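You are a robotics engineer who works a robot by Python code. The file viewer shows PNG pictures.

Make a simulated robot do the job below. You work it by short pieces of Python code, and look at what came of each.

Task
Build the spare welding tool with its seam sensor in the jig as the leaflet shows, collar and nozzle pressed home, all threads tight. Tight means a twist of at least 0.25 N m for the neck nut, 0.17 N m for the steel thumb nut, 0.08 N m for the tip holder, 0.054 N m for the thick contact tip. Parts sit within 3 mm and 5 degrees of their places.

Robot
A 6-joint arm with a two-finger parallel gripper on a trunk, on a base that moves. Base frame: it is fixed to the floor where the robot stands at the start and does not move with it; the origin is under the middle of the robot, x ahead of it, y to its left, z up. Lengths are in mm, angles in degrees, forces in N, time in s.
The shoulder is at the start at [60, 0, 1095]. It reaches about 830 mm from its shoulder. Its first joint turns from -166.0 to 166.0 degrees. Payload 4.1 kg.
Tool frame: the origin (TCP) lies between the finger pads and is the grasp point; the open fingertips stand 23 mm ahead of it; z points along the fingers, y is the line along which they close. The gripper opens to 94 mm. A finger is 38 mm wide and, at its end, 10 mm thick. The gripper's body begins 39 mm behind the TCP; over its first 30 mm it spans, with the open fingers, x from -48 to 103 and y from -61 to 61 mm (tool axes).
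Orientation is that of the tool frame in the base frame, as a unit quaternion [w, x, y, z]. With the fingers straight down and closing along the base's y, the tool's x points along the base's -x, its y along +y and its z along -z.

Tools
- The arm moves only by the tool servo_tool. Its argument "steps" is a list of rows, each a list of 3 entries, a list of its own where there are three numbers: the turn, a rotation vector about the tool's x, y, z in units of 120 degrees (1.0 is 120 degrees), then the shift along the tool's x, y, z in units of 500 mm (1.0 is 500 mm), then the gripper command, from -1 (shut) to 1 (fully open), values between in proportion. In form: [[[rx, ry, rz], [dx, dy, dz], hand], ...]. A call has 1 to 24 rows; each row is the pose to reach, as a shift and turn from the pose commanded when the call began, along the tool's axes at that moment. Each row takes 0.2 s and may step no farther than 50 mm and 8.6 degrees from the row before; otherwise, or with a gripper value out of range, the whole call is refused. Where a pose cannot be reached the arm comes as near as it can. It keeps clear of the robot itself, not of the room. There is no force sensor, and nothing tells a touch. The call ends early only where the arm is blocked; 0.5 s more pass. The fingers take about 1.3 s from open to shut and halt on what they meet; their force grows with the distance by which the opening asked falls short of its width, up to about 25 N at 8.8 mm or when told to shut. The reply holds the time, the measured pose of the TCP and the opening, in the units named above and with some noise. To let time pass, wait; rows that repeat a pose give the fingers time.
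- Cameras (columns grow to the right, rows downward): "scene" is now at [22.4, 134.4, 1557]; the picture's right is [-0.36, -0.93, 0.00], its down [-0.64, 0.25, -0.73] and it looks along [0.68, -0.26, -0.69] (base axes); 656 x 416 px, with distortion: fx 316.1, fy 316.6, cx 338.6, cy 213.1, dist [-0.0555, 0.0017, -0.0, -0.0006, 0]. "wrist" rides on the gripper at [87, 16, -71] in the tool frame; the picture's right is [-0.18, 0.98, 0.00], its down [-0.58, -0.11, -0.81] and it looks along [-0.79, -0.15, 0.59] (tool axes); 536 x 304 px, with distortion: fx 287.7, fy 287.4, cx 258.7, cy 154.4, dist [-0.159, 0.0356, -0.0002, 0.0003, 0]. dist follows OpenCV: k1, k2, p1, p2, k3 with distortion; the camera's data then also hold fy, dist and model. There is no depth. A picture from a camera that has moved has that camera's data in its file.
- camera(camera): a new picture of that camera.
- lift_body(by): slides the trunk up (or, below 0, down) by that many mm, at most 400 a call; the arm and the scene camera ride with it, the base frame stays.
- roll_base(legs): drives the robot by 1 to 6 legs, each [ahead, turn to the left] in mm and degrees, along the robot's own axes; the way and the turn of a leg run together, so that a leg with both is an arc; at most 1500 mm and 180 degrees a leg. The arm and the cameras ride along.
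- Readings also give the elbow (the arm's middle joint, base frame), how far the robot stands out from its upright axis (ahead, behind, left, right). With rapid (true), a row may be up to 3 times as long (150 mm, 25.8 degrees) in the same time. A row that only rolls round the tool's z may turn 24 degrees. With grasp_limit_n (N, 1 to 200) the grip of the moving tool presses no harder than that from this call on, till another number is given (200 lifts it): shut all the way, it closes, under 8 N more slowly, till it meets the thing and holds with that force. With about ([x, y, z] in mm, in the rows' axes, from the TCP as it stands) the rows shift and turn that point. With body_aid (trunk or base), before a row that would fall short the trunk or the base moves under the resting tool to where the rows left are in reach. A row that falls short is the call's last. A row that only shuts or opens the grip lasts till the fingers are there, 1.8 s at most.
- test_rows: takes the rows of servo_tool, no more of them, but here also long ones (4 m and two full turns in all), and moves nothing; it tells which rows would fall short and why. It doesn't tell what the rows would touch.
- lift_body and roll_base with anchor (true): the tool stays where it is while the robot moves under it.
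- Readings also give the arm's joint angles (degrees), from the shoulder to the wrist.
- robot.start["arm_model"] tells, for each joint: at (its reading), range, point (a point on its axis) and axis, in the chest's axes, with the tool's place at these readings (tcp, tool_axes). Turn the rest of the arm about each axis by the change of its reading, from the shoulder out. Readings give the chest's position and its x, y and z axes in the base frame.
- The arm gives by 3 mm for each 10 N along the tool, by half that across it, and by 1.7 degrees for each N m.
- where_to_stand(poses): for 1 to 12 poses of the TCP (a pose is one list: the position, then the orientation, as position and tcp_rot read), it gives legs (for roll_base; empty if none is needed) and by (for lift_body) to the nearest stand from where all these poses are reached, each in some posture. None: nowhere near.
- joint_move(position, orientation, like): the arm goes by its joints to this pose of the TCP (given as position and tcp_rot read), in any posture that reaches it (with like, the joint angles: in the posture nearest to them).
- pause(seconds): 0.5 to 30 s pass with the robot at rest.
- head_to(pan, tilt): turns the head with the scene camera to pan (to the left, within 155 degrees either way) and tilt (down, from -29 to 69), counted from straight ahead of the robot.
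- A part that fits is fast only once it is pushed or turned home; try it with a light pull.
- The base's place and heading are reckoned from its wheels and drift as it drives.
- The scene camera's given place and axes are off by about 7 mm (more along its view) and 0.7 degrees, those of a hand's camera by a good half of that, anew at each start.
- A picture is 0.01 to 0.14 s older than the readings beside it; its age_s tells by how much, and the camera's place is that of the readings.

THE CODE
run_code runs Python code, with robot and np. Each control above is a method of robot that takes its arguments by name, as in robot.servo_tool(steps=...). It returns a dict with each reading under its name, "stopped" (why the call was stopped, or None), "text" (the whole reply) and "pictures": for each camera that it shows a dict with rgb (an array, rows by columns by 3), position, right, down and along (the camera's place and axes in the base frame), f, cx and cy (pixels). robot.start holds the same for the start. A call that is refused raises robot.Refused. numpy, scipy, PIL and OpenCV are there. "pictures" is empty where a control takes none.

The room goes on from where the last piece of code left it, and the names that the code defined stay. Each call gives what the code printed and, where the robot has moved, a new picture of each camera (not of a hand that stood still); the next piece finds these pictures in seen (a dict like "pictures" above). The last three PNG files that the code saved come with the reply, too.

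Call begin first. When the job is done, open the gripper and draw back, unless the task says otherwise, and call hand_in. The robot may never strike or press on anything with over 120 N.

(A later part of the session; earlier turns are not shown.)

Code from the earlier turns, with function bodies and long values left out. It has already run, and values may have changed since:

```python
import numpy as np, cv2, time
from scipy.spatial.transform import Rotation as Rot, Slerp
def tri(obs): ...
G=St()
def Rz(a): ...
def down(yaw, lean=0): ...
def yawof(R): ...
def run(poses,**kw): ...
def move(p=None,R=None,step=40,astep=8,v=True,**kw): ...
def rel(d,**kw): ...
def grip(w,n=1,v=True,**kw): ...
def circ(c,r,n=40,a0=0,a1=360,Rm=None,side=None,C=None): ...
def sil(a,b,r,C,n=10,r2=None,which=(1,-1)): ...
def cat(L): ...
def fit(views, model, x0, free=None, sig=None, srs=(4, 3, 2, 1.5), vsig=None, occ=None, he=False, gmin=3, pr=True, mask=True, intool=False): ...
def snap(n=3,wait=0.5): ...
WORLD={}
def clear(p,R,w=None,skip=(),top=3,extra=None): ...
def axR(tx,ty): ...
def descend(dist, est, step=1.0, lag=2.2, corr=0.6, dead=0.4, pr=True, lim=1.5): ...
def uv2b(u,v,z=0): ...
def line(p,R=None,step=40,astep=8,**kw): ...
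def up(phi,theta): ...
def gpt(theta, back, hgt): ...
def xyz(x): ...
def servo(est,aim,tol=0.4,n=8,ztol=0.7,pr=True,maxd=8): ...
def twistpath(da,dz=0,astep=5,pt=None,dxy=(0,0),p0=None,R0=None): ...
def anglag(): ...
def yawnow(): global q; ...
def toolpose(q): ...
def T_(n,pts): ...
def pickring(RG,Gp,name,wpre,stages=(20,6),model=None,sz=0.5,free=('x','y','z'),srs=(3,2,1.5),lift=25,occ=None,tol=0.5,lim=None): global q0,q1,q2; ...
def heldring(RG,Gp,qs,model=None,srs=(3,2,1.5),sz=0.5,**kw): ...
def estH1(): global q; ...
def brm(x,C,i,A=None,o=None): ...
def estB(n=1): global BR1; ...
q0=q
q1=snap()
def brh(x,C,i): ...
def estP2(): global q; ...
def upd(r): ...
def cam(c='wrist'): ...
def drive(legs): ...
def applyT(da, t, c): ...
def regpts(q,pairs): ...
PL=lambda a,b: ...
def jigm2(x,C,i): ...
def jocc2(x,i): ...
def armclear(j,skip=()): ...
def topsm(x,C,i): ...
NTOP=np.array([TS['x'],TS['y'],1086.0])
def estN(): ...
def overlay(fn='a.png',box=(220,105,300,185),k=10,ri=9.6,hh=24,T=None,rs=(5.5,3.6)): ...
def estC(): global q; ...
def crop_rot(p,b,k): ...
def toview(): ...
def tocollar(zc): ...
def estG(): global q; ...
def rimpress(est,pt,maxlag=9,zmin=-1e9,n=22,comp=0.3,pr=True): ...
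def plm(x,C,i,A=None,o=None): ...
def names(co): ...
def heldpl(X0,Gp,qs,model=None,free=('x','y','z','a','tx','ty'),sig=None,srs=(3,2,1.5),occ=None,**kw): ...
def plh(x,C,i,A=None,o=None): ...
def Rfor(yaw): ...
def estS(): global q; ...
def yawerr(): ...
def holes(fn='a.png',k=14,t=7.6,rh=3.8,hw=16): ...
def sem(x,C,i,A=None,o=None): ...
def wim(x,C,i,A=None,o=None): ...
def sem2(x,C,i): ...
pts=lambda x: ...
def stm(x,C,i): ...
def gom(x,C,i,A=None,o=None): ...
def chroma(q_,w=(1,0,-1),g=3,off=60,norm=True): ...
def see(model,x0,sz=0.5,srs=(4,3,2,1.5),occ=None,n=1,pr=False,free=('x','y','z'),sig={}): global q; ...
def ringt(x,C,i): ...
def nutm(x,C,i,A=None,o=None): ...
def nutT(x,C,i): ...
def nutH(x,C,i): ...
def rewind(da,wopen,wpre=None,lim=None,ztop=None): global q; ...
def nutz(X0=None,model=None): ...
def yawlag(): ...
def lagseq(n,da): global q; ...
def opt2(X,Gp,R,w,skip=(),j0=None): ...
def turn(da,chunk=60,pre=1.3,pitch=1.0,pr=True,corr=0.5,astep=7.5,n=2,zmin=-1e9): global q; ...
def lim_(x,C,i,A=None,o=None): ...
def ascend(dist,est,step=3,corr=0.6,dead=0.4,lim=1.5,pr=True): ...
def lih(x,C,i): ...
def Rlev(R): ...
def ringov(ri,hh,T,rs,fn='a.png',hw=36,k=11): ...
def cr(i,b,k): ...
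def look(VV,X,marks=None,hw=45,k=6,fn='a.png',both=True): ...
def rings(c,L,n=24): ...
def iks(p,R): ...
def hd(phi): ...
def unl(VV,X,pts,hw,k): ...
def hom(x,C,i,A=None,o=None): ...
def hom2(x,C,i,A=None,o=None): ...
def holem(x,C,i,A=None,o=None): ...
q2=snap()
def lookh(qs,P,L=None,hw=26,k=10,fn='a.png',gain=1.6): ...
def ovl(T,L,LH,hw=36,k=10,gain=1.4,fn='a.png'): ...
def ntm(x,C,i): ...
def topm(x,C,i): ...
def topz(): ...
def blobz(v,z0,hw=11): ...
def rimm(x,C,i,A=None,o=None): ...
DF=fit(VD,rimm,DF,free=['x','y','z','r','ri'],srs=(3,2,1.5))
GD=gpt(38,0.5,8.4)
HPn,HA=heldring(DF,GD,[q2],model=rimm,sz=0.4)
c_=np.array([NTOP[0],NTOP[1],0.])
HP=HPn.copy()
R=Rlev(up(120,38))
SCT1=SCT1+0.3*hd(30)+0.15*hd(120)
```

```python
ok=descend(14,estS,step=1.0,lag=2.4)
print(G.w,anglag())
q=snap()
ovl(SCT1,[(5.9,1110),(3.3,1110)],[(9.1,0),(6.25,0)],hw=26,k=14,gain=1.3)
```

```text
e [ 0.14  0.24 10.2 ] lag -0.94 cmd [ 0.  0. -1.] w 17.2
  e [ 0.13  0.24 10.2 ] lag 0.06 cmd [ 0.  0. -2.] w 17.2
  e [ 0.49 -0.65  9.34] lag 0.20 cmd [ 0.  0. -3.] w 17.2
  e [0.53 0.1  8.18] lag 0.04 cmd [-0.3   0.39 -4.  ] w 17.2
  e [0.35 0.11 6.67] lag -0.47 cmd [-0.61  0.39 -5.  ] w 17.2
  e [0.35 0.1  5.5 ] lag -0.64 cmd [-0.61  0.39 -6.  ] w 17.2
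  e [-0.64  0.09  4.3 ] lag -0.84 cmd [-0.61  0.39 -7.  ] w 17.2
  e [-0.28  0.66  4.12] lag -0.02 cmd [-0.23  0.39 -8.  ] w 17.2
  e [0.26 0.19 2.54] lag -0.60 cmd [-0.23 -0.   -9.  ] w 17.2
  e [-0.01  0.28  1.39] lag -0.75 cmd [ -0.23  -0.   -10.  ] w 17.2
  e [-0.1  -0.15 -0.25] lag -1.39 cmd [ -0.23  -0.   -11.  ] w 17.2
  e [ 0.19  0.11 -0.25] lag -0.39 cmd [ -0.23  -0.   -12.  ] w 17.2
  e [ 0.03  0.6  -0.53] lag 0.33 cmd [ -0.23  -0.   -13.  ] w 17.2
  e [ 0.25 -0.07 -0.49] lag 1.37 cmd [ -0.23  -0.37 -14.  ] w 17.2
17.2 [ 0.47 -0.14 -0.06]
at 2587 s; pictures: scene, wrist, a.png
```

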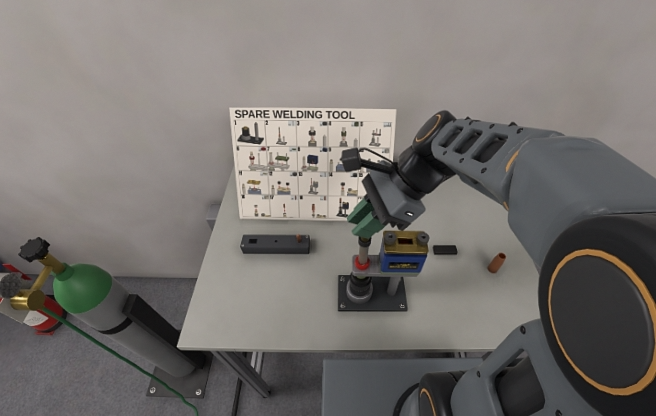

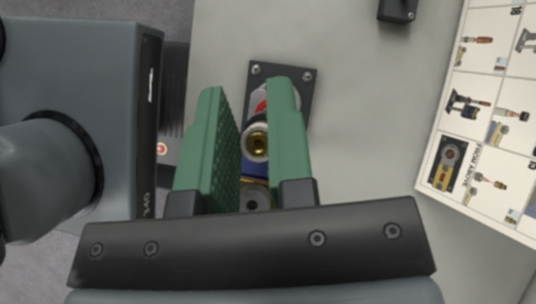

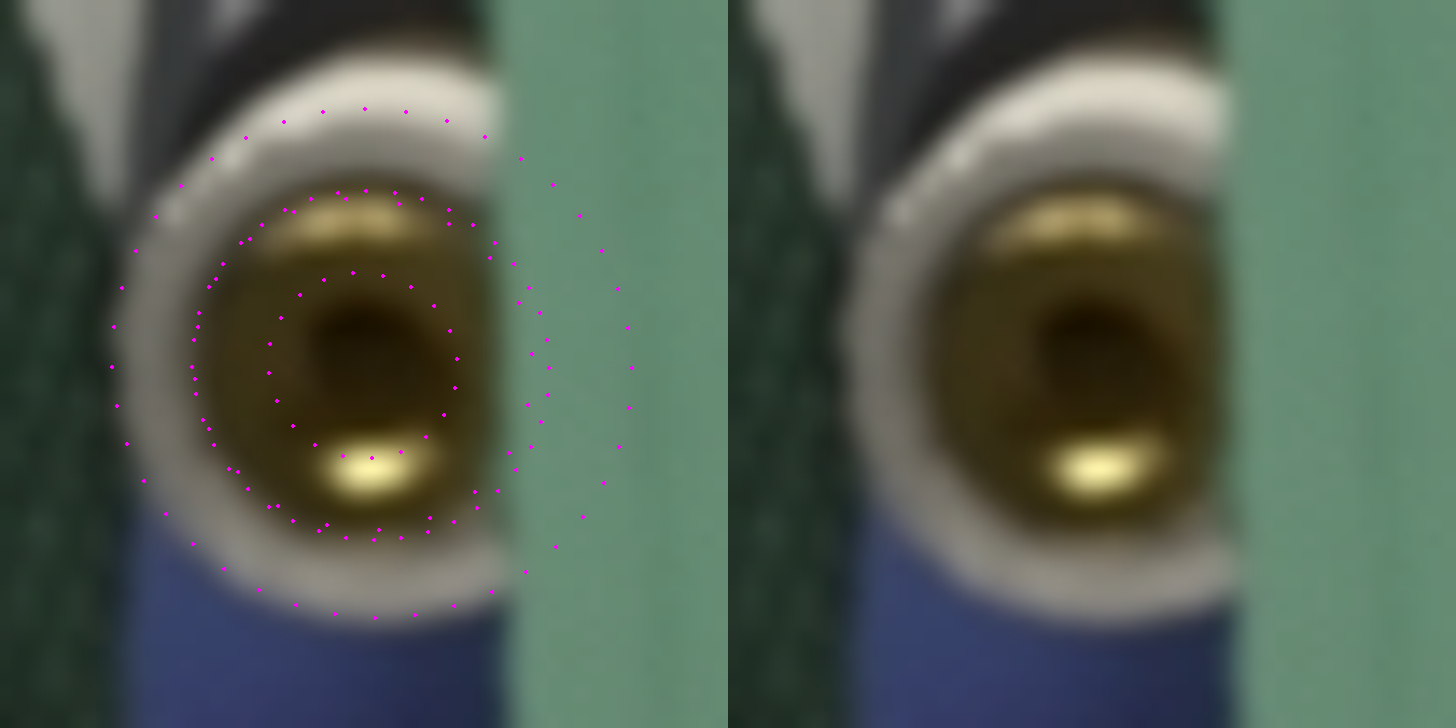

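```python
rel([0,0,2],v=False); grip(28,v=False)
rel([0,0,15],step=5,v=False)
WORLD['tholder6']=('c',NTOP[0],NTOP[1],9.1,1099,1110.2)
line(G.cp+[0,0,15],step=10,minc=2)
line([NTOP[0],NTOP[1],1150],down(300),step=20,minc=4); VT2=[snap()]; print(G.j)
run(twistpath(90,0,astep=20,pt=np.zeros(3))); VT2.append(snap())
run(twistpath(80,0,astep=20,pt=np.zeros(3))); VT2.append(snap()); print(G.j,yawof(G.cR))
look(VT2,NTOP+[0,0,14],rings(NTOP,[(3.4,1110.),(9,1109.5),(9,1099.5),(12,1079)]),hw=46,k=6)
XT=uv2b(644.4,-11.8,903); print(XT)
for yw in (0,30,60,90,120,150,180,210,240,270,300,330):
    R=down(yw); p=XT+[0,0,4]; o=iks(p,R)
    if o: print(yw,o[0],clear(p,R,20,skip=('tip','rack','table'),top=2),armclear(o[0],()))
```

```text
[-22.4  -9.8   0.  119.9   0.4  69.9  95.8]
[-22.3  -9.8   0.  120.    0.2  69.7 -74.2] 109.99999999999996
[629.52 138.19 903.  ]
0 [-33.  42.  94.   0.  44.  46.] [(69.8, 'leaflet'), (84.8, 'wedge')] (74.0, 'tholder6/arm')
30 [-33.  42.  94.   0.  44.  16.] [(68.5, 'leaflet'), (83.7, 'wedge')] (74.0, 'tholder6/arm')
60 [-33.  42.  94.   0.  44. -14.] [(53.7, 'bracket'), (65.4, 'leaflet')] (74.0, 'tholder6/arm')
90 [-33.  42.  94.   0.  44. -44.] [(52.0, 'bracket'), (65.4, 'wedge')] (74.0, 'tholder6/arm')
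120 [-33.  42.  94.   0.  44. -74.] [(64.9, 'wedge'), (66.7, 'leaflet')] (74.0, 'tholder6/arm')
150 [ -33.   42.   94.    0.   44. -104.] [(65.5, 'leaflet'), (68.6, 'wedge')] (74.0, 'tholder6/arm')
180 [ -33.   42.   94.    0.   44. -134.] [(38.9, 'leaflet'), (62.4, 'wedge')] (74.0, 'tholder6/arm')
210 [ -33.   42.   94.    0.   44. -164.] [(33.1, 'leaflet'), (61.0, 'wedge')] (74.0, 'tholder6/arm')
240 [-33.  42.  94.   0.  44. 166.] [(47.5, 'leaflet'), (64.4, 'wedge')] (74.0, 'tholder6/arm')
270 [-33.  42.  94.   0.  44. 136.] [(65.4, 'wedge'), (67.5, 'leaflet')] (74.0, 'tholder6/arm')
300 [-33.  42.  94.   0.  44. 106.] [(64.9, 'wedge'), (66.7, 'leaflet')] (74.0, 'tholder6/arm')
330 [-33.  42.  94.   0.  44.  76.] [(65.5, 'leaflet'), (68.6, 'wedge')] (74.0, 'tholder6/arm')
at 2596 s; pictures: scene, wrist, a.png
```

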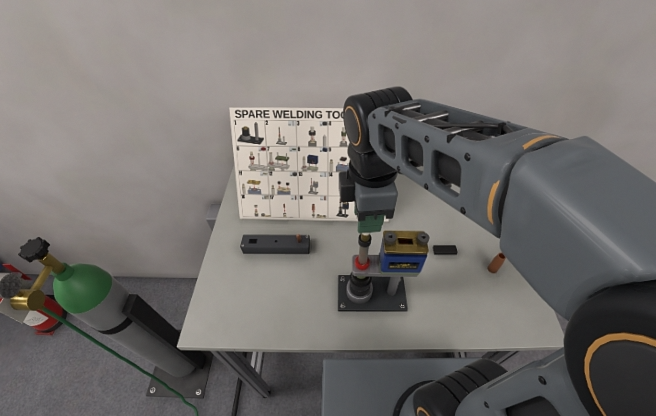

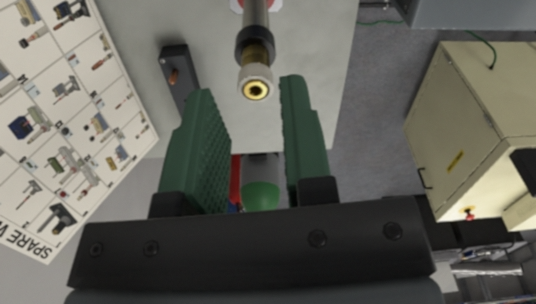

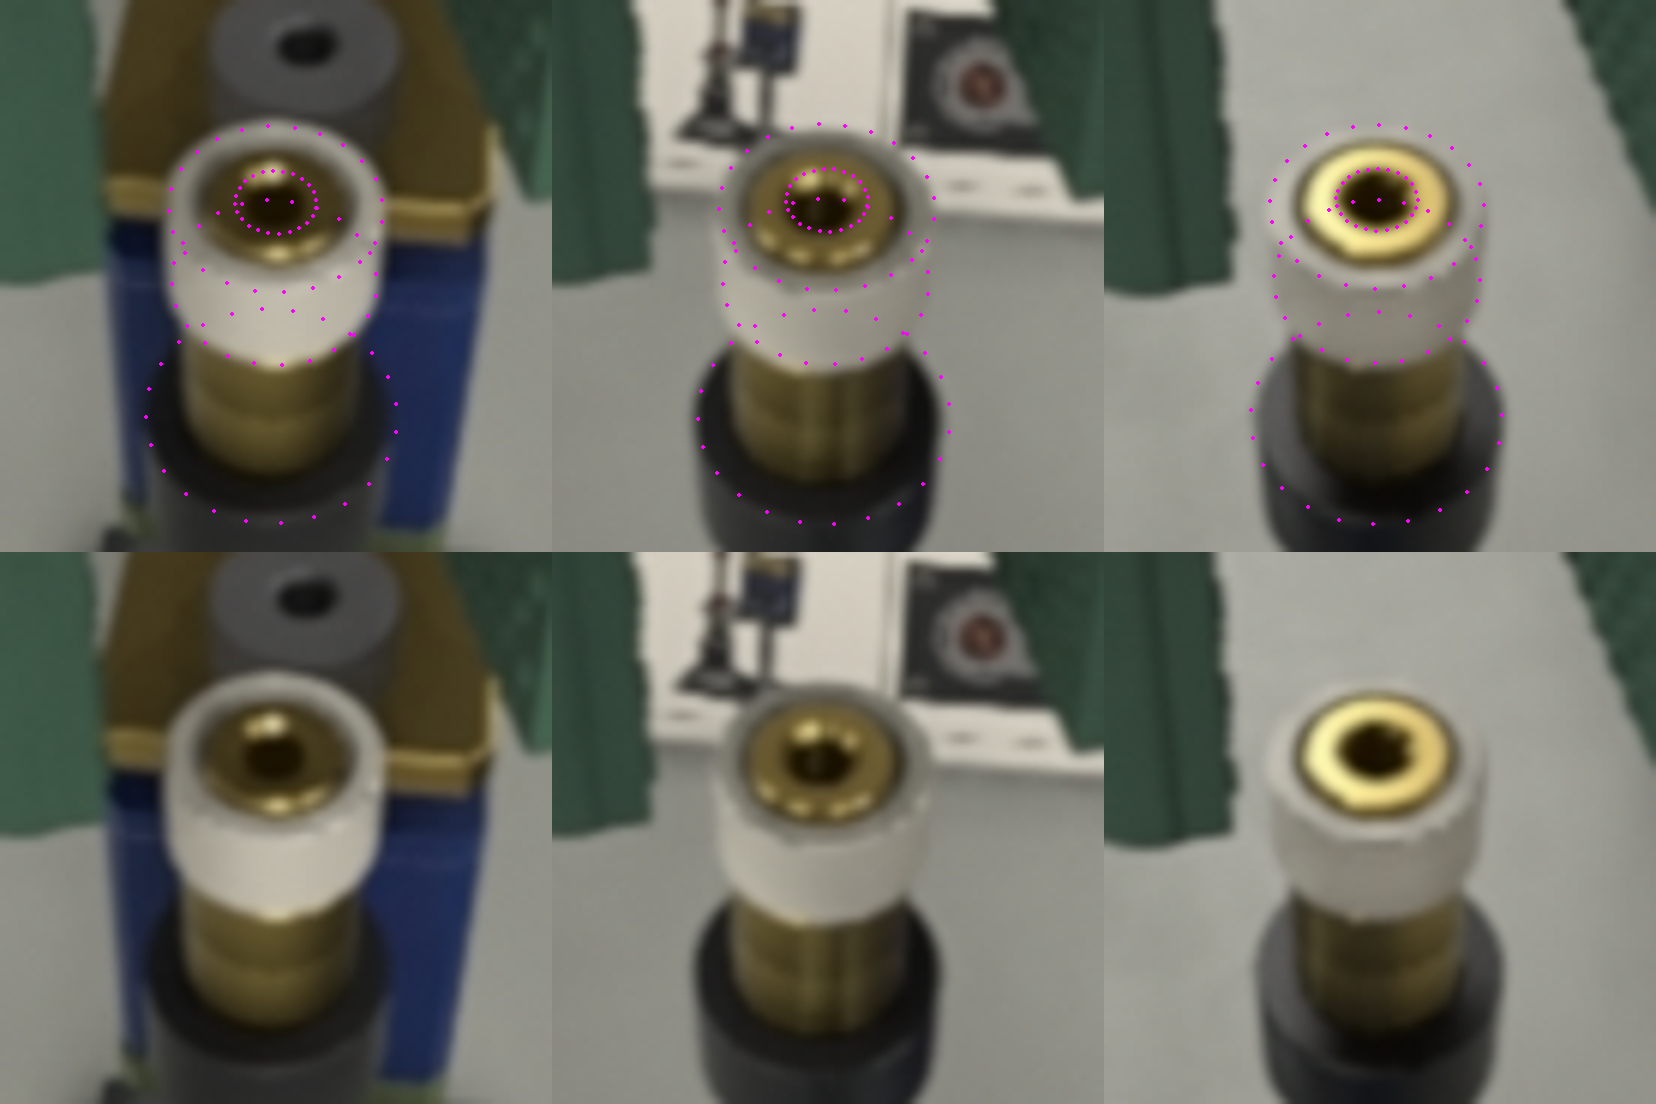

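```python
line(G.cp+[0,0,30],step=30,minc=6)
line([XT[0],XT[1],1150],down(125),step=40,minc=8)
line(XT+[0,0,35],down(125),step=40,minc=6); grip(30,v=False); VC=[snap()]
for yw in (45,-35,-85):
    line(XT+[0,0,35],down(yw),step=40,minc=6); VC.append(snap())
print(G.j)
look(VC,XT-[0,0,12],None,hw=40,k=5)
```

```text
[-32.9  39.    0.   93.3   0.3  47.5 131.1]
at 2610 s; pictures: scene, wrist, a.png
```

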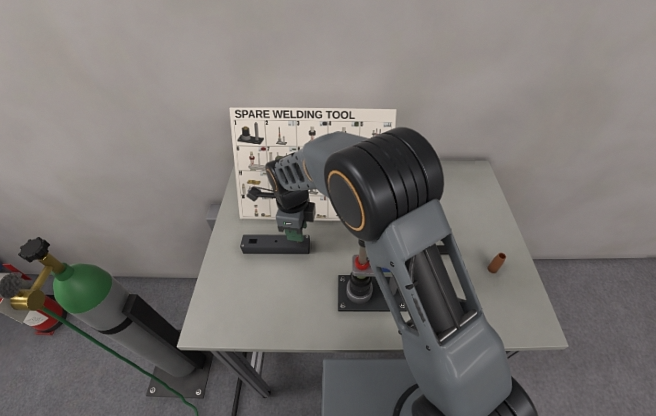

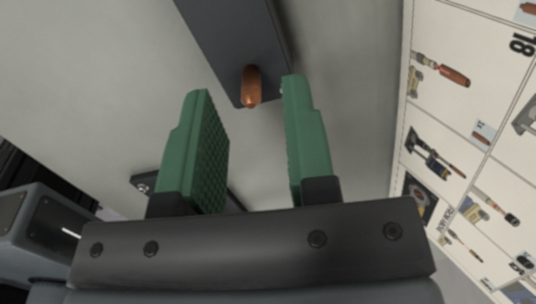

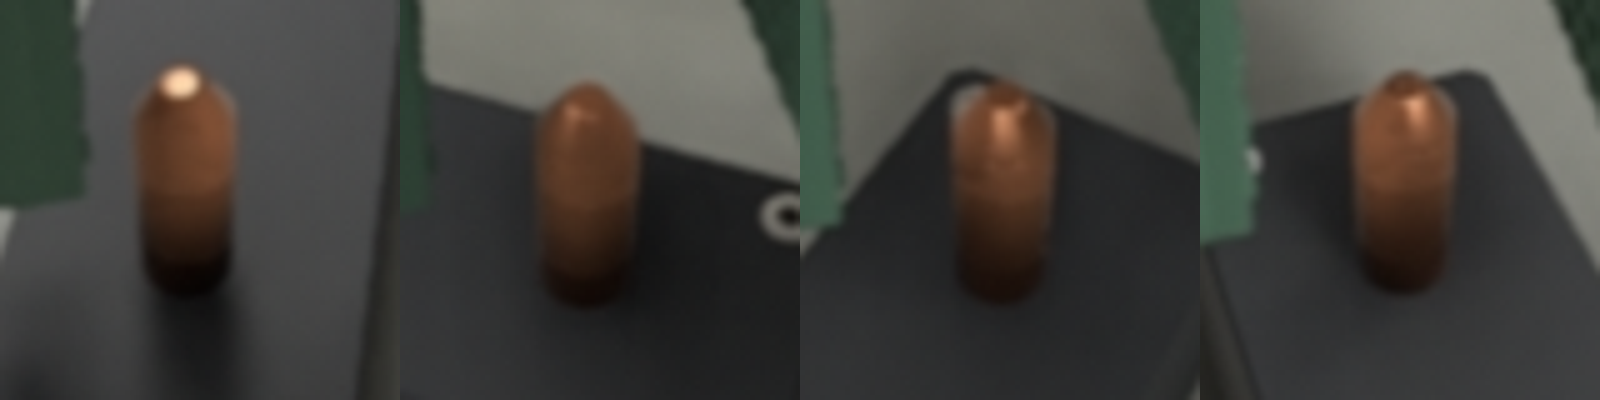

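```python
def tipm(x,C,i,A=None,o=None):
    A=(np.eye(3) if A is None else A)@axR(x['lx'],x['ly']); o=xyz(x) if o is None else o; a=A[:,2]
    L=[circ(o,x['rt'],8,side=(125,235),C=C,Rm=A),sil(o-a*(x['hc']+.5),o-a*(x['h']-x.get('cut',2)),x['r'],C,14)]
    if x.get('bot',1): L.append(circ(o-a*(x['h']-.2),x['r']-.1,10,side=(-60,60),C=C,Rm=A))
    return cat(L)
r_=tri(unl(VC,XT-[0,0,12],[(180,83),(586,100),(1006,96),(1406,86)],40,5)); print(r_)
TP=dict(x=r_[0][0],y=r_[0][1],z=r_[0][2],lx=0,ly=0,rt=2,hc=5,r=5,h=r_[0][2]-880)
TP=fit([chroma(v) for v in VC],tipm,TP,free=['x','y','z','lx','ly','r','h'],srs=(3,2,1.5)); print(TP)
look(VC,XT-[0,0,12],rings(xyz(TP),[(TP['rt'],TP['z']),(TP['r'],TP['z']-TP['hc']),(TP['r'],TP['z']-TP['h'])],16),hw=32,k=7)
```

```text
(array([628.15, 138.27, 907.66]), [0.45, 0.59, 0.41, 0.57])
x=627.83(0.12) y=138.77(0.10) z=907.60(0.11) lx=-0.74(0.42) ly=1.11(0.33) r=4.75(0.05) h=27.18(0.19) | n 172 med 0.52
{'x': np.float64(627.8321104337566), 'y': np.float64(138.77202282875658), 'z': np.float64(907.5996306611466), 'lx': np.float64(-0.7398439397619785), 'ly': np.float64(1.1091174653652018), 'rt': 2, 'hc': 5, 'r': np.float64(4.751333370151137), 'h': np.float64(27.177681809282927)}
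at 2610 s; pictures: a.png
```

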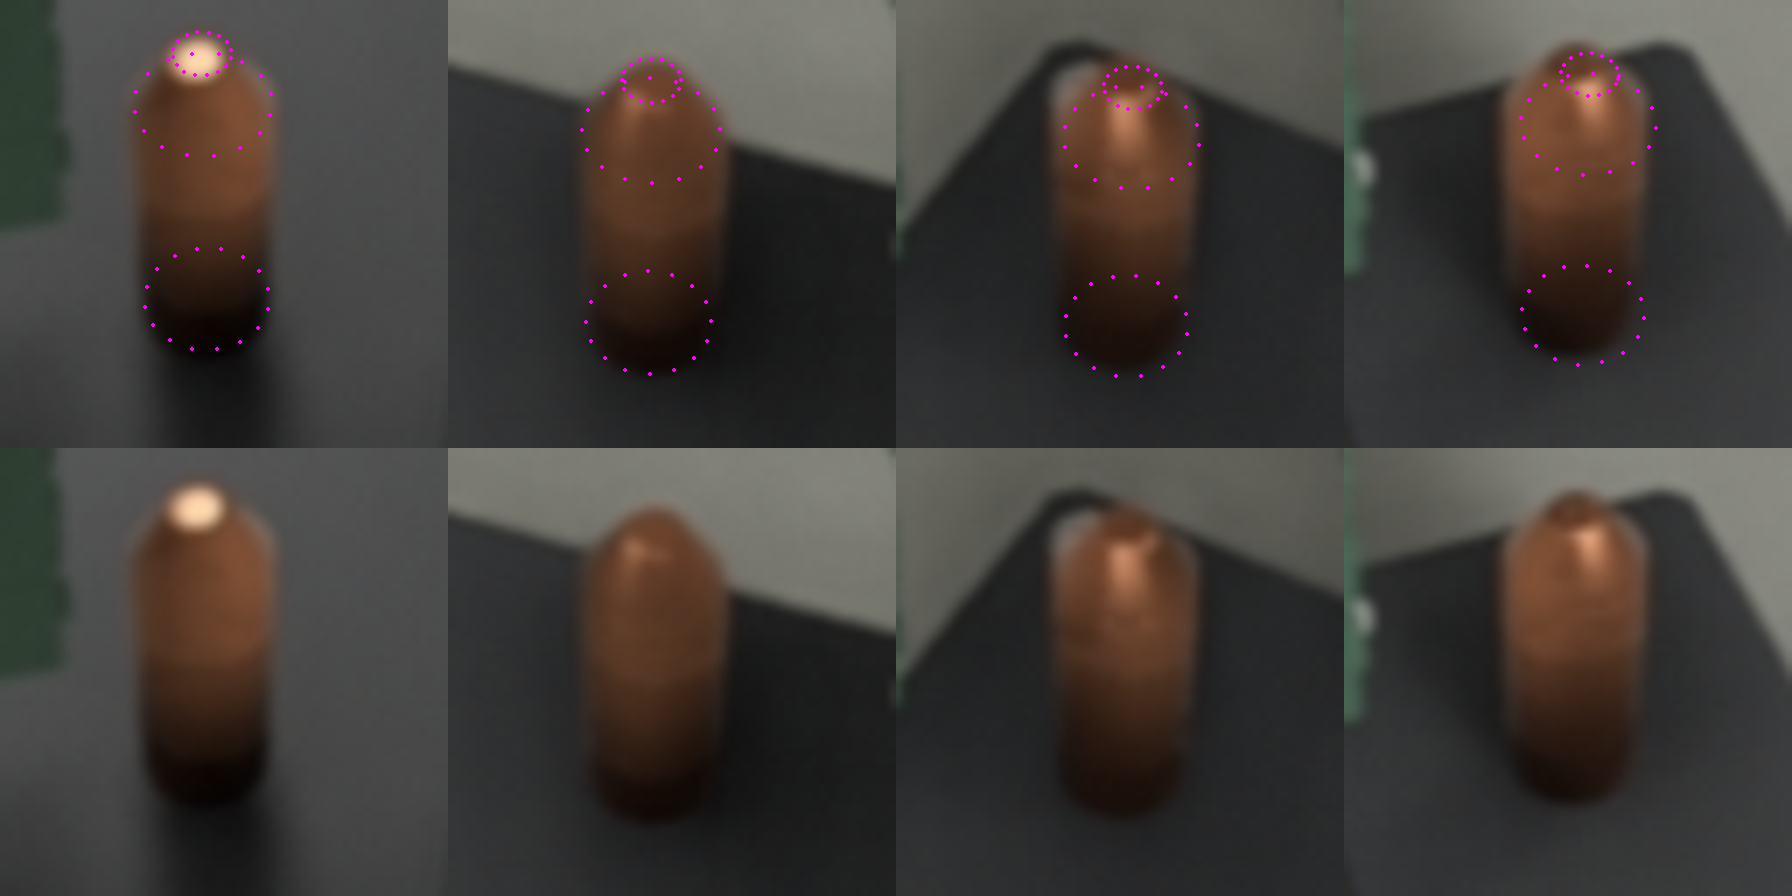

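```python
TP.update(lx=0,ly=0,r=5,hc=6)
TP=fit(VC,tipm,dict(TP,bot=0,cut=8),free=['x','y','z','r'],srs=(3,2,1.5)); print(TP)
for v in VC:
    x=fit([v],tipm,TP,free=['x','y'],srs=(2,1.5),pr=False); print(xyz(x)-xyz(TP))
GT=np.array([0,0.1,-0.5]); R=down(45)
WORLD['tip']=('c',TP['x'],TP['y'],5,880,908)
line(xyz(TP)-R@GT+[0,0,28],R,step=30,minc=3)
grip(22,v=False)
HP=GT.copy(); SCT1=xyz(TP)
servo(estS,[0,0,26],tol=0.6,ztol=1.5,pr=False,n=3)
line(G.cp-[0,0,24],step=8,minc=2,skip=('tip',)); e=servo(estS,[0,0,0],tol=0.3,ztol=0.6,pr=True,n=8); q0=snap()
look([q0],XT-[0,0,8],rings(xyz(TP),[(TP['rt'],TP['z']),(TP['r'],TP['z']-TP['hc']),(TP['r'],880)],16),hw=42,k=7)
```

```text
x=628.46(0.05) y=138.68(0.05) z=906.85(0.14) r=5.17(0.04) | n 135 med 0.22
{'x': np.float64(628.4564758569236), 'y': np.float64(138.6822959801698), 'z': np.float64(906.8477077603577), 'lx': 0, 'ly': 0, 'rt': 2, 'hc': 6, 'r': np.float64(5.168087641874471), 'h': np.float64(27.177681809282927), 'bot': 0, 'cut': 8}
[-0.21  0.03  0.  ]
[-0.09  0.03  0.  ]
[ 0.58 -0.65  0.  ]
[ 0.02 -1.58  0.  ]
  servo [-1.41  1.11  4.3 ]
  servo [-0.02  0.3  -0.1 ]
  servo [-0.33 -0.08 -0.38]
  servo [ 1.02 -0.05 -0.03]
  servo [ 1.15 -1.17 -0.43]
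  servo [-0.1   0.   -0.15]
at 2623 s; pictures: scene, wrist, a.png
```

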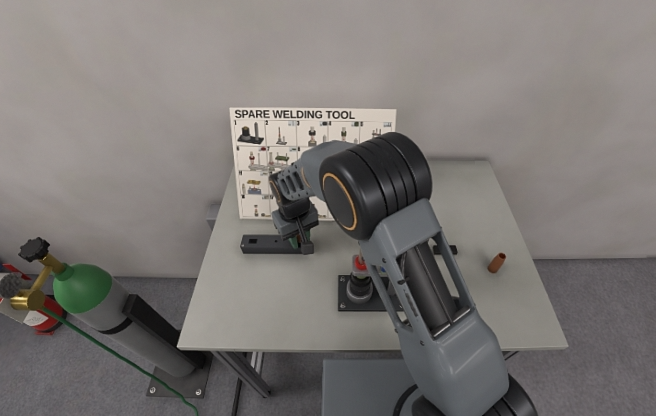

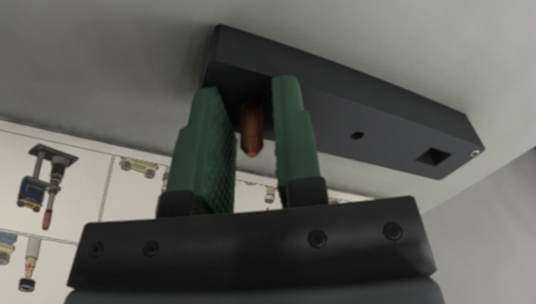

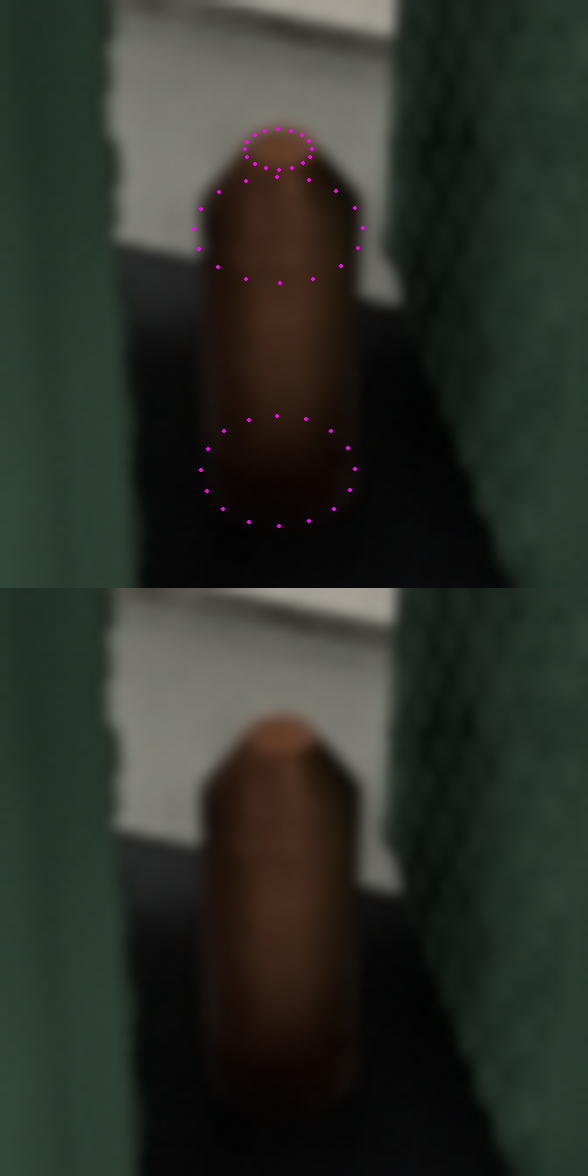

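```python
grip(14,v=False); grip(0); q1=snap(); G.AH=q1['Rt'].T; HA=G.AH[:,2].copy(); print(estS())
ascend(14,estS,step=2,dead=0.5)
rel([0,0,25],step=8,v=False); q2=snap()
WORLD.pop('tip',None)
line(G.cp+[-45,0,20],step=30,minc=5); q3=snap()
lookh([q1,q2,q3],HP+[0,0,16],[(2,16),(5,10),(5,-11),(3,-19)],hw=50,k=6,gain=1.5)
```

```text
grip p [627.85 138.21 905.8 ] yaw 44.9 w 8.9 e [-0.29  1.09  0.06] ea [ 0.23  0.34 -0.07] j [-32.8  42.5  93.7   0.6  43.8   1. ]
[-0.31 -0.09 -0.83]
  e [-0.1   0.22  1.06] w 8.9
  e [-0.21  0.44  3.2 ] w 8.9
  e [0.01 0.4  4.88] w 8.9
  e [-0.19  0.19  7.75] w 8.9
  e [-0.25 -0.    9.62] w 8.9
  e [-0.  -0.2 11.5] w 8.9
  e [ 0.05  0.   13.87] w 8.9
at 2636 s; pictures: scene, wrist, a.png
```

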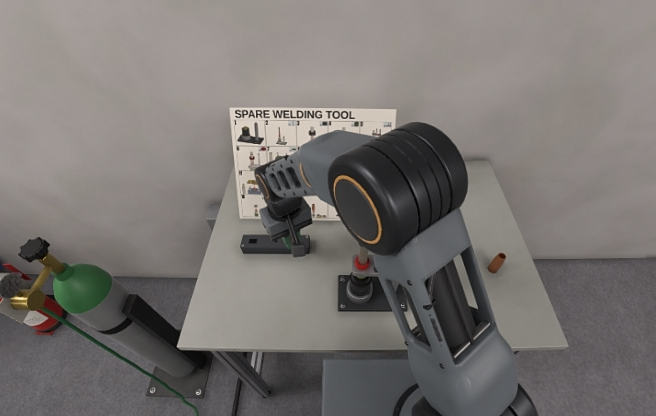

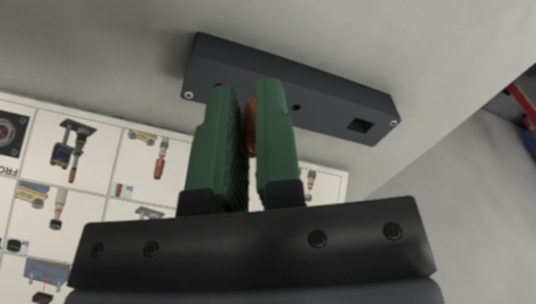

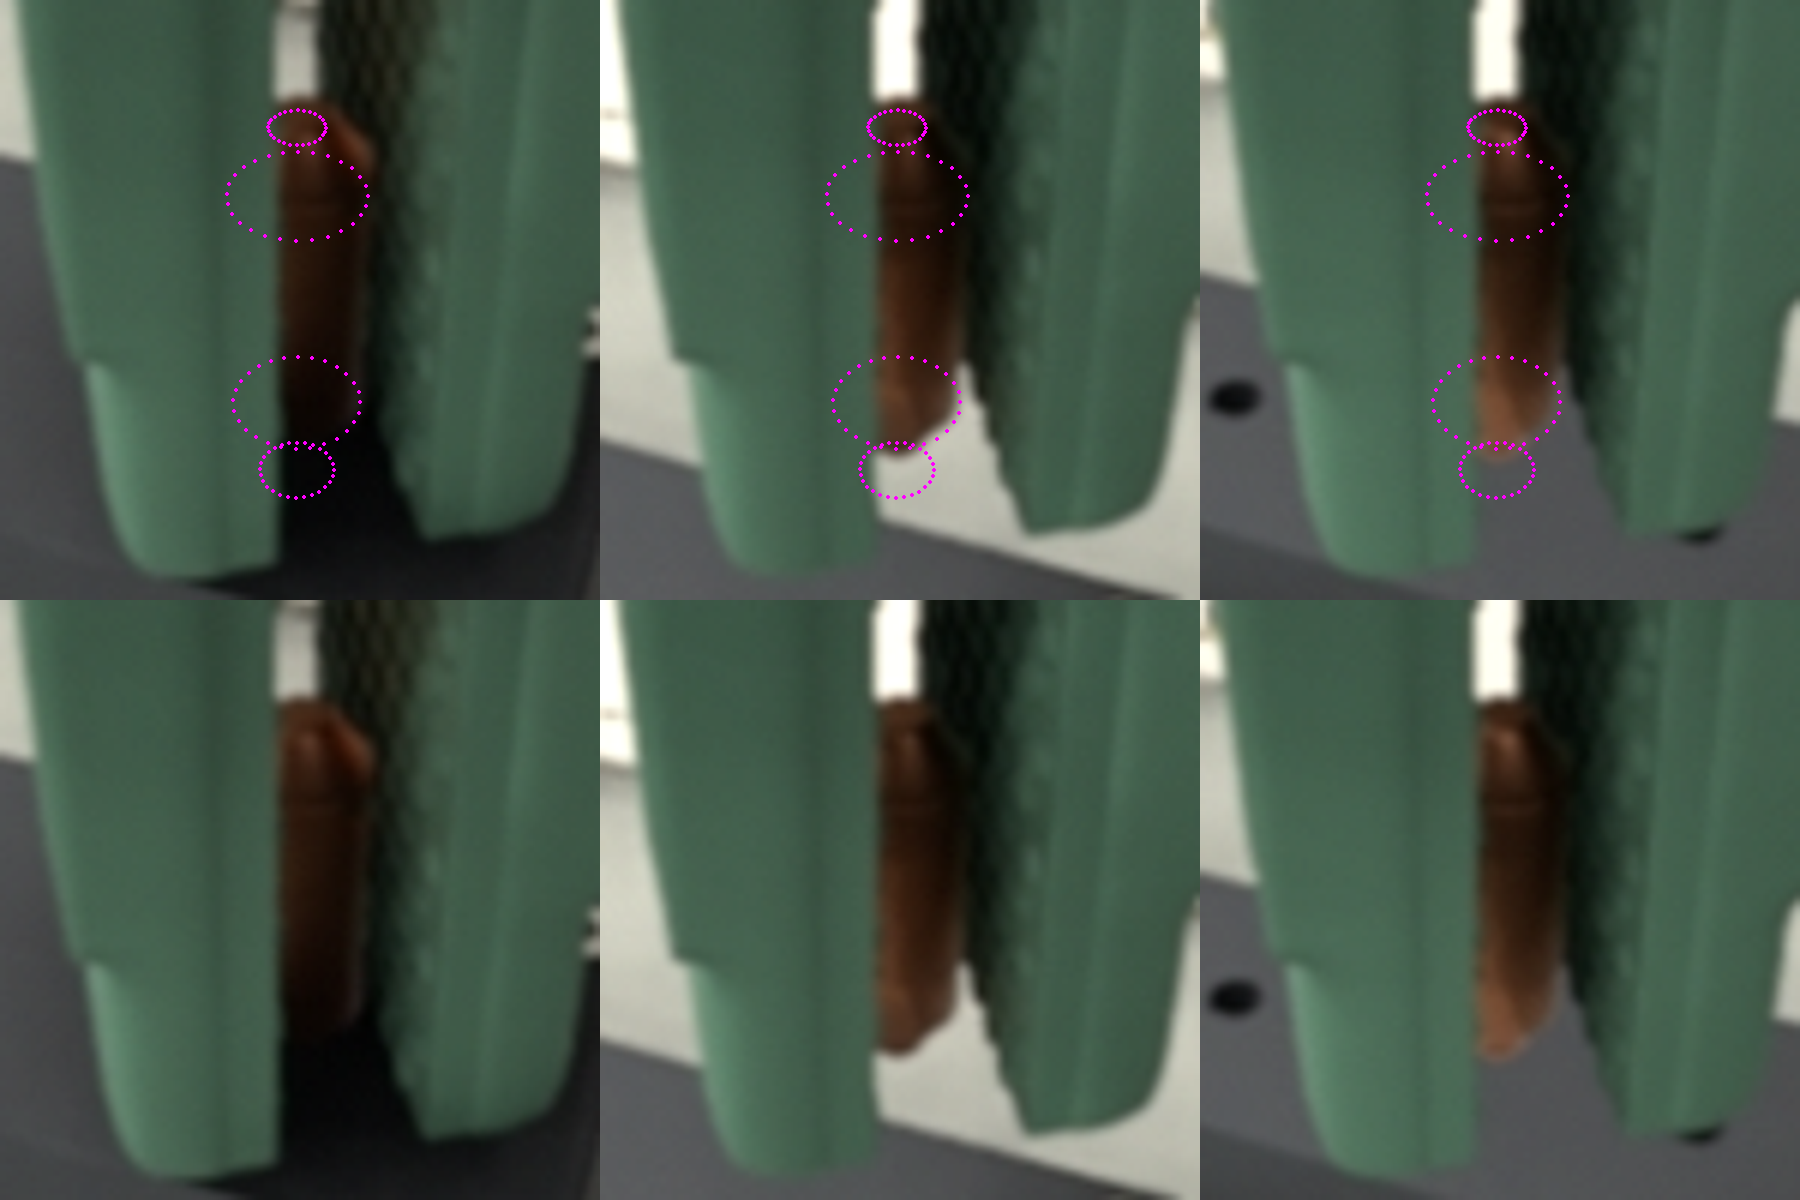

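```python
def stubm(x,C,i,A=None,o=None):
    A=np.eye(3) if A is None else A; o=xyz(x) if o is None else o; a=A[:,2]
    return cat([circ(o,x['rs'],10,side=(-60,60),C=C,Rm=A)])
G.pre=None
HP=np.array([0,0.1,30.5]); SCT1=np.array([537.2,-38.5,1110.])
line([600,100,1190],down(100),step=40,minc=8)
R=Rlev(down(185)); print(Rot.from_matrix(R@down(185).T).as_rotvec(degrees=True))
line([560,0,1190],R,step=40,minc=8)
line(SCT1+[0,0,15]-R@HP,R,step=20,minc=4)
e=servo(estS,[0,0,6],tol=0.4,pr=True,maxd=14,n=6); print(G.j,G.w,anglag())
q=snap()
ovl(SCT1,[(5.9,1110),(3.3,1110)],[(2.6,0),(5,5)],hw=30,k=12,gain=1.3)
```

```text
[-0.47 -0.01 -0.  ]
  servo [-0.23  0.49  7.16]
  servo [ 1.04 -1.4   1.12]
  servo [ 0.55 -0.04  0.27]
  servo [-0.28 -0.56  0.72]
  servo [-0.77  0.12 -0.5 ]
  servo [0.27 1.88 0.66]
  servo [0.34 0.31 0.18]
[ -22.9   -9.5    0.   120.2   -0.4   69.5 -148.4] 8.9 [ 0.08  0.01 -0.02]
at 2649 s; pictures: scene, wrist, a.png
```

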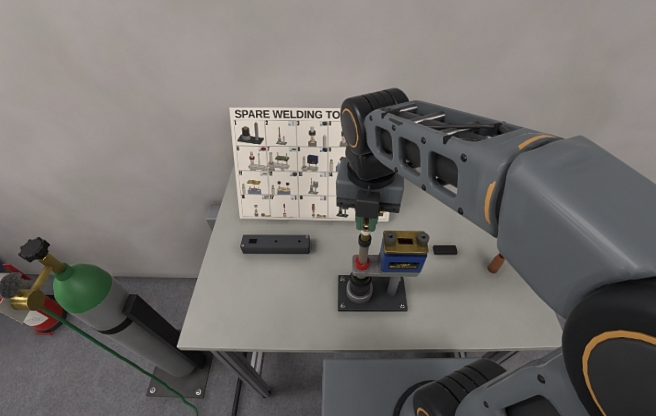

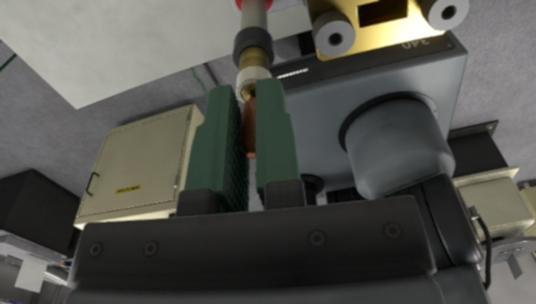

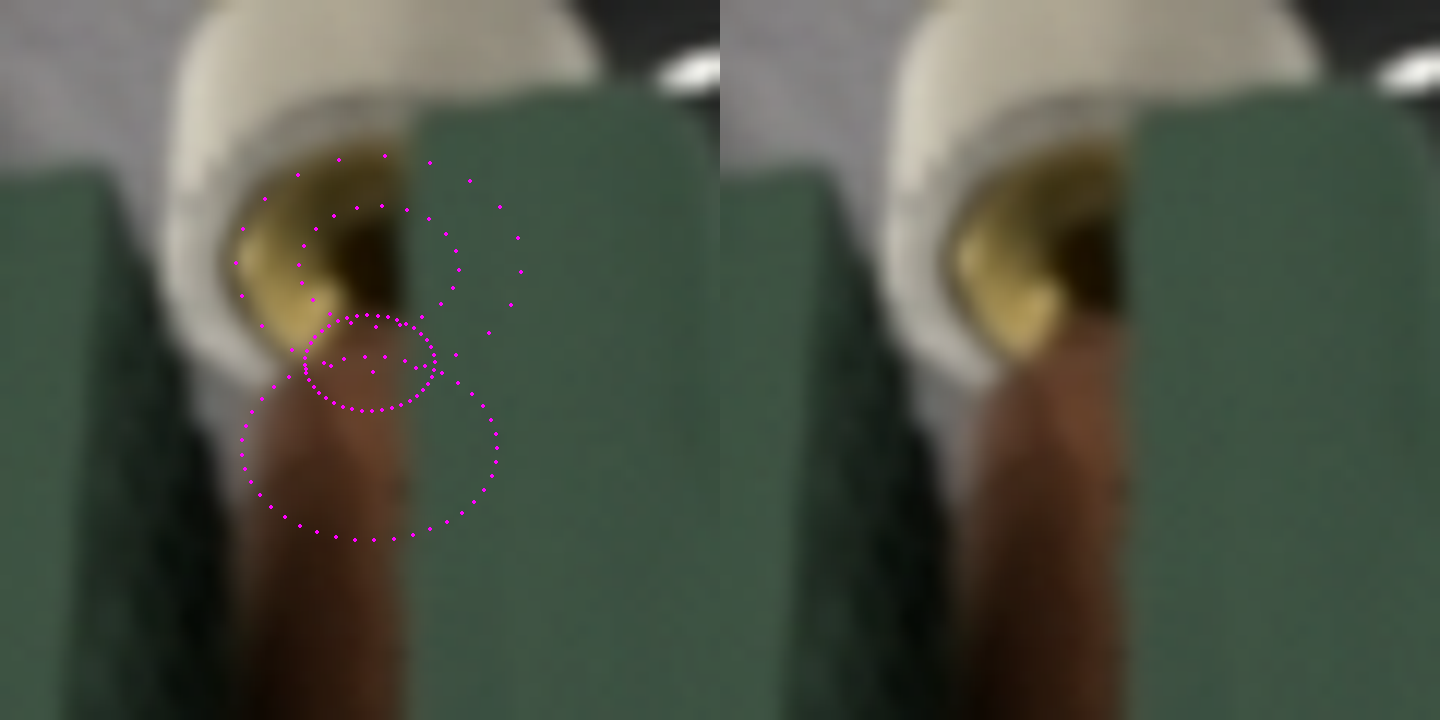

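```python
e=servo(estS,[0,0,2.8],tol=0.35,pr=True,n=6)
ok=descend(8,estS,step=0.8,lag=2.0,dead=0.35)
print(G.w,anglag())
q=snap()
ovl(SCT1,[(5.9,1110),(3.3,1110)],[(2.6,0),(5,5)],hw=30,k=12,gain=1.3)
```

```text
servo [0.33 0.32 3.36]
  servo [1.39 0.81 1.06]
  servo [-0.41 -0.87 -0.35]
  servo [-0.41 -0.89 -0.36]
  servo [-0.73 -0.33 -0.36]
  servo [-0.73 -0.32 -0.36]
  servo [-0.18  1.04 -0.85]
  e [-0.    0.05  1.16] lag 0.01 cmd [ 0.   -0.63 -0.8 ] w 8.9
  e [-0.    0.05  1.16] lag 0.81 cmd [ 0.   -0.63 -1.6 ] w 8.9
  e [0.   0.05 1.16] lag 1.61 cmd [ 0.   -0.63 -2.4 ] w 8.9
  e [-0.72 -0.31 -0.76] lag 0.49 cmd [ 0.   -0.63 -3.2 ] w 8.9
  e [-0.5  -0.58 -0.78] lag 1.27 cmd [ 0.43 -0.63 -4.  ] w 8.9
  e [-0.48 -0.31 -1.12] lag 1.73 cmd [ 0.73 -0.28 -4.8 ] w 8.9
  e [-0.06  0.02 -0.75] lag 2.90 cmd [ 1.02 -0.28 -5.6 ] w 8.9
  lagging: stop
8.9 [0.12 0.11 0.03]
at 2662 s; pictures: scene, wrist, a.png
```

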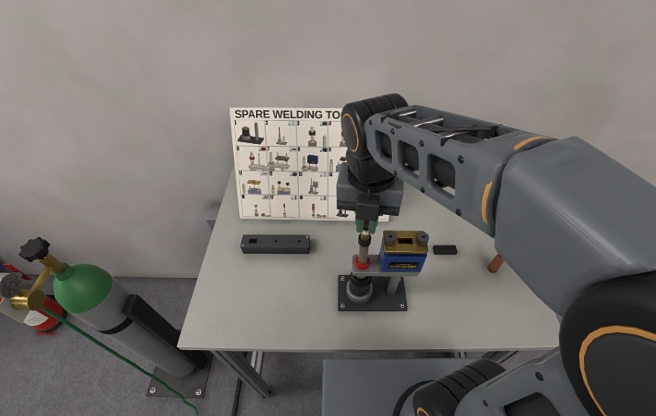

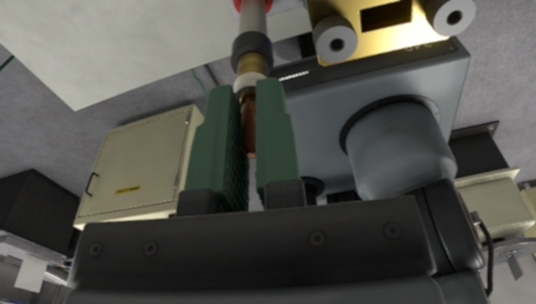

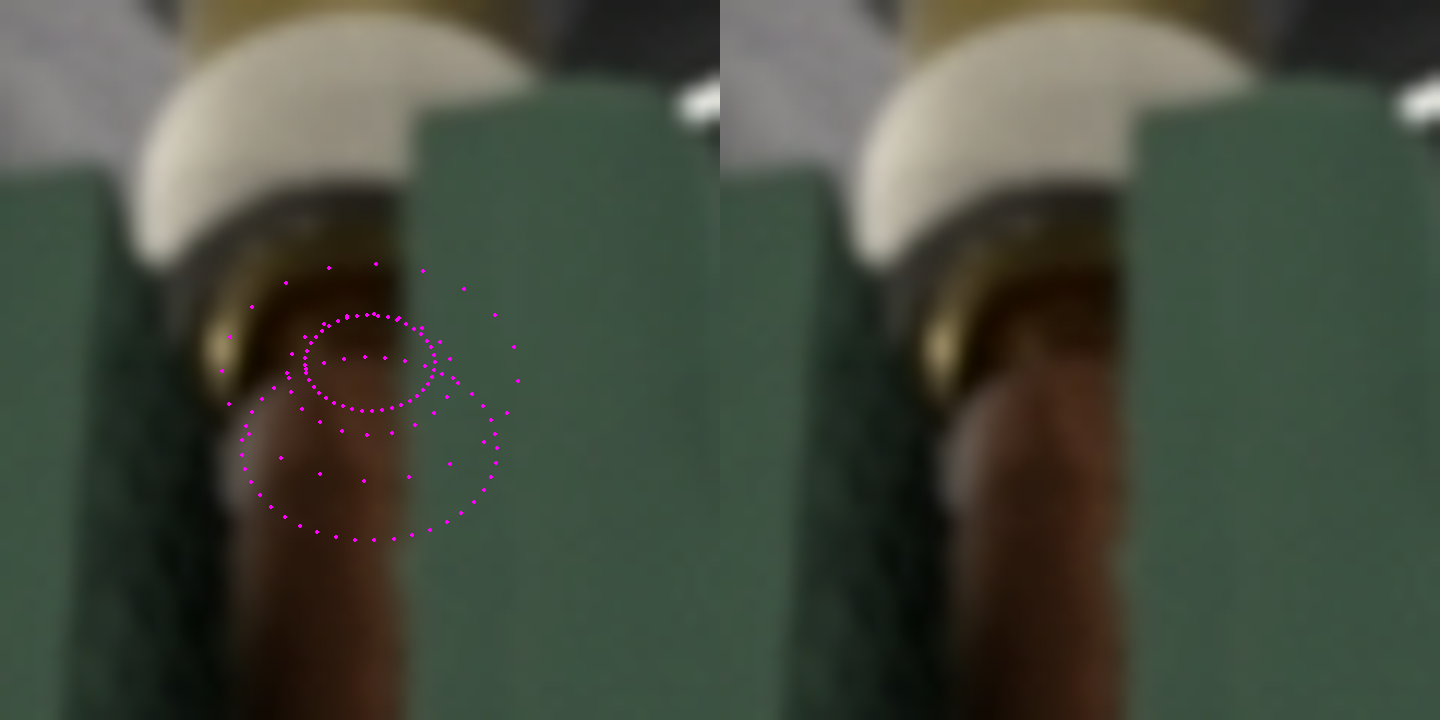

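```python
e=estS(); print(e,G.cp+G.cR@HP-SCT1)
rel([0,0,1.2],v=False); e=estS(); print(e,G.cp+G.cR@HP-SCT1)
e=turn(-310,chunk=45,pre=1.3,pitch=0.9,zmin=-6.5)
q=snap()
ovl(SCT1,[(5.9,1110),(9,1109.5)],[(2.6,0),(5,5)],hw=30,k=12,gain=1.3)
```

```text
[-0.05  0.02 -0.75] [ 0.77  0.5  -2.82]
[-0.04 -0.49 -0.78] [ 0.77  0.5  -1.62]
  yaw 141 [-0.27  0.41 -1.09] cmd [ 0.77  0.5  -2.19] lag 0.28 0.34 w 8.9
  yaw 96 [-0.58  0.49 -1.4 ] cmd [ 0.77  0.5  -2.5 ] lag 0.15 0.21 w 8.9
  yaw 52 [ 0.64  0.91 -1.58] cmd [ 1.06  0.5  -2.81] lag 0.07 0.09 w 8.9
  yaw 8 [ 0.09  0.38 -1.33] cmd [ 0.75  0.04 -2.99] lag 0.43 0.39 w 8.9
  yaw -36 [ 0.8   0.1  -1.67] cmd [ 0.75  0.04 -2.74] lag 0.07 0.05 w 8.9
  yaw -81 [ 0.33 -0.12 -1.31] cmd [ 0.34  0.04 -3.08] lag 0.22 0.20 w 8.9
  yaw -125 [ 0.32 -0.12 -1.68] cmd [ 0.34  0.04 -2.72] lag 0.03 0.05 w 8.9
at 2675 s; pictures: scene, wrist, a.png
```

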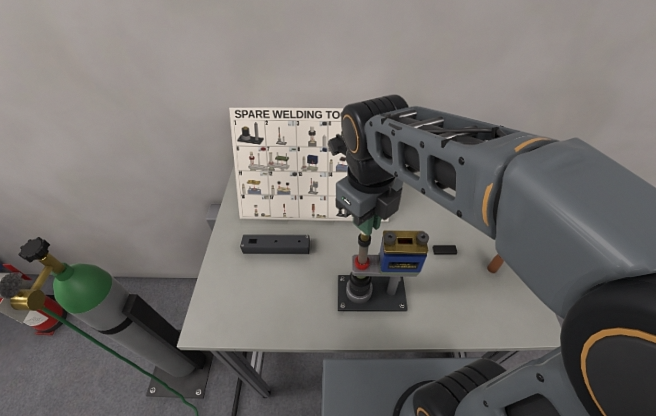

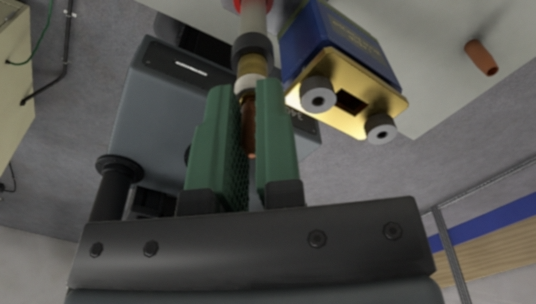

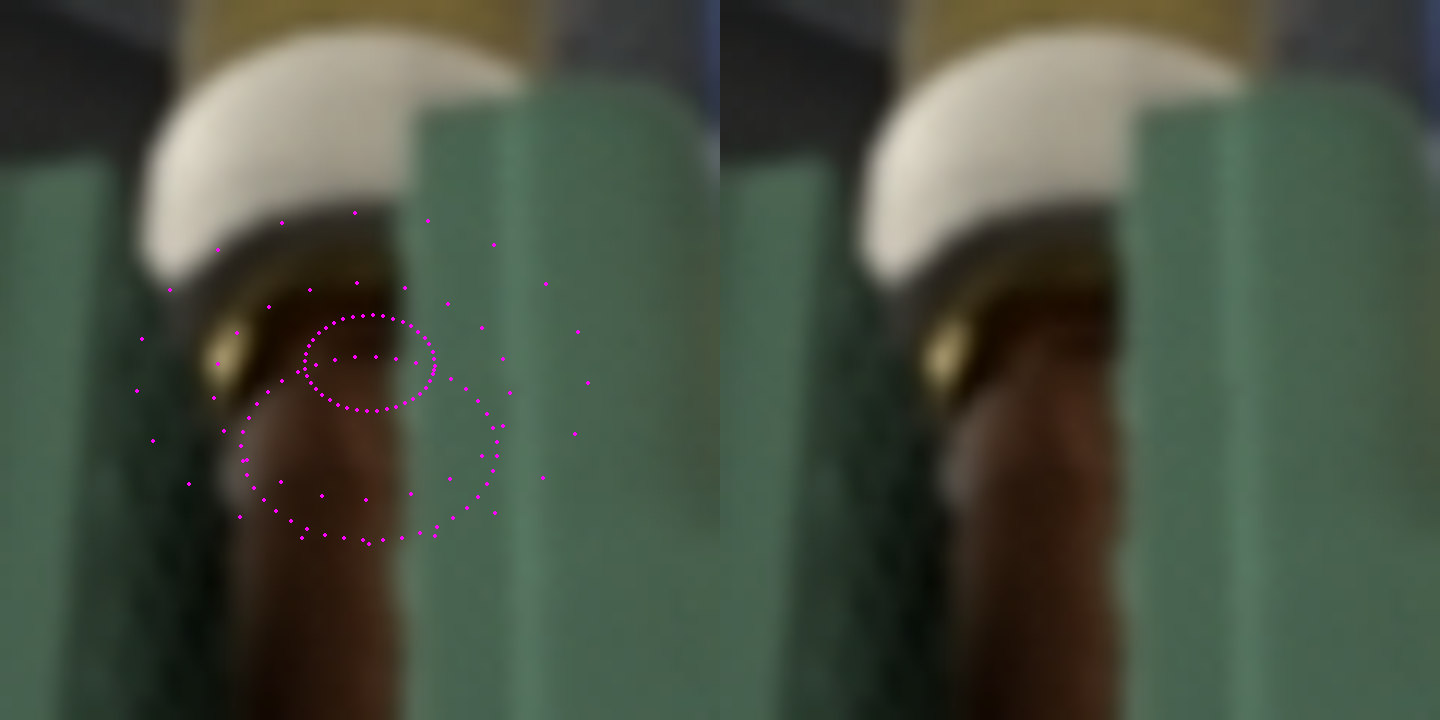

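```python
c0=G.cp.copy()
for k in range(5):
    rel([0,0,0.9],v=False); e=estS(); print(e,G.cp+G.cR@HP-SCT1,G.w)
move(c0+[0,0,1.0],v=False); print(estS())
```

```text
[ 0.42 -0.26 -1.67] [ 0.34  0.04 -1.82] 8.9
[-0.07 -0.44 -1.76] [ 0.34  0.04 -0.92] 8.9
[ 0.06 -0.36 -1.74] [ 0.34  0.04 -0.02] 8.9
[ 0.08 -0.35 -1.73] [0.34 0.04 0.88] 8.9
[ 0.14 -0.45 -1.72] [0.34 0.04 1.78] 8.9
[ 0.5   0.   -1.69]
at 2680 s; pictures: scene, wrist
```

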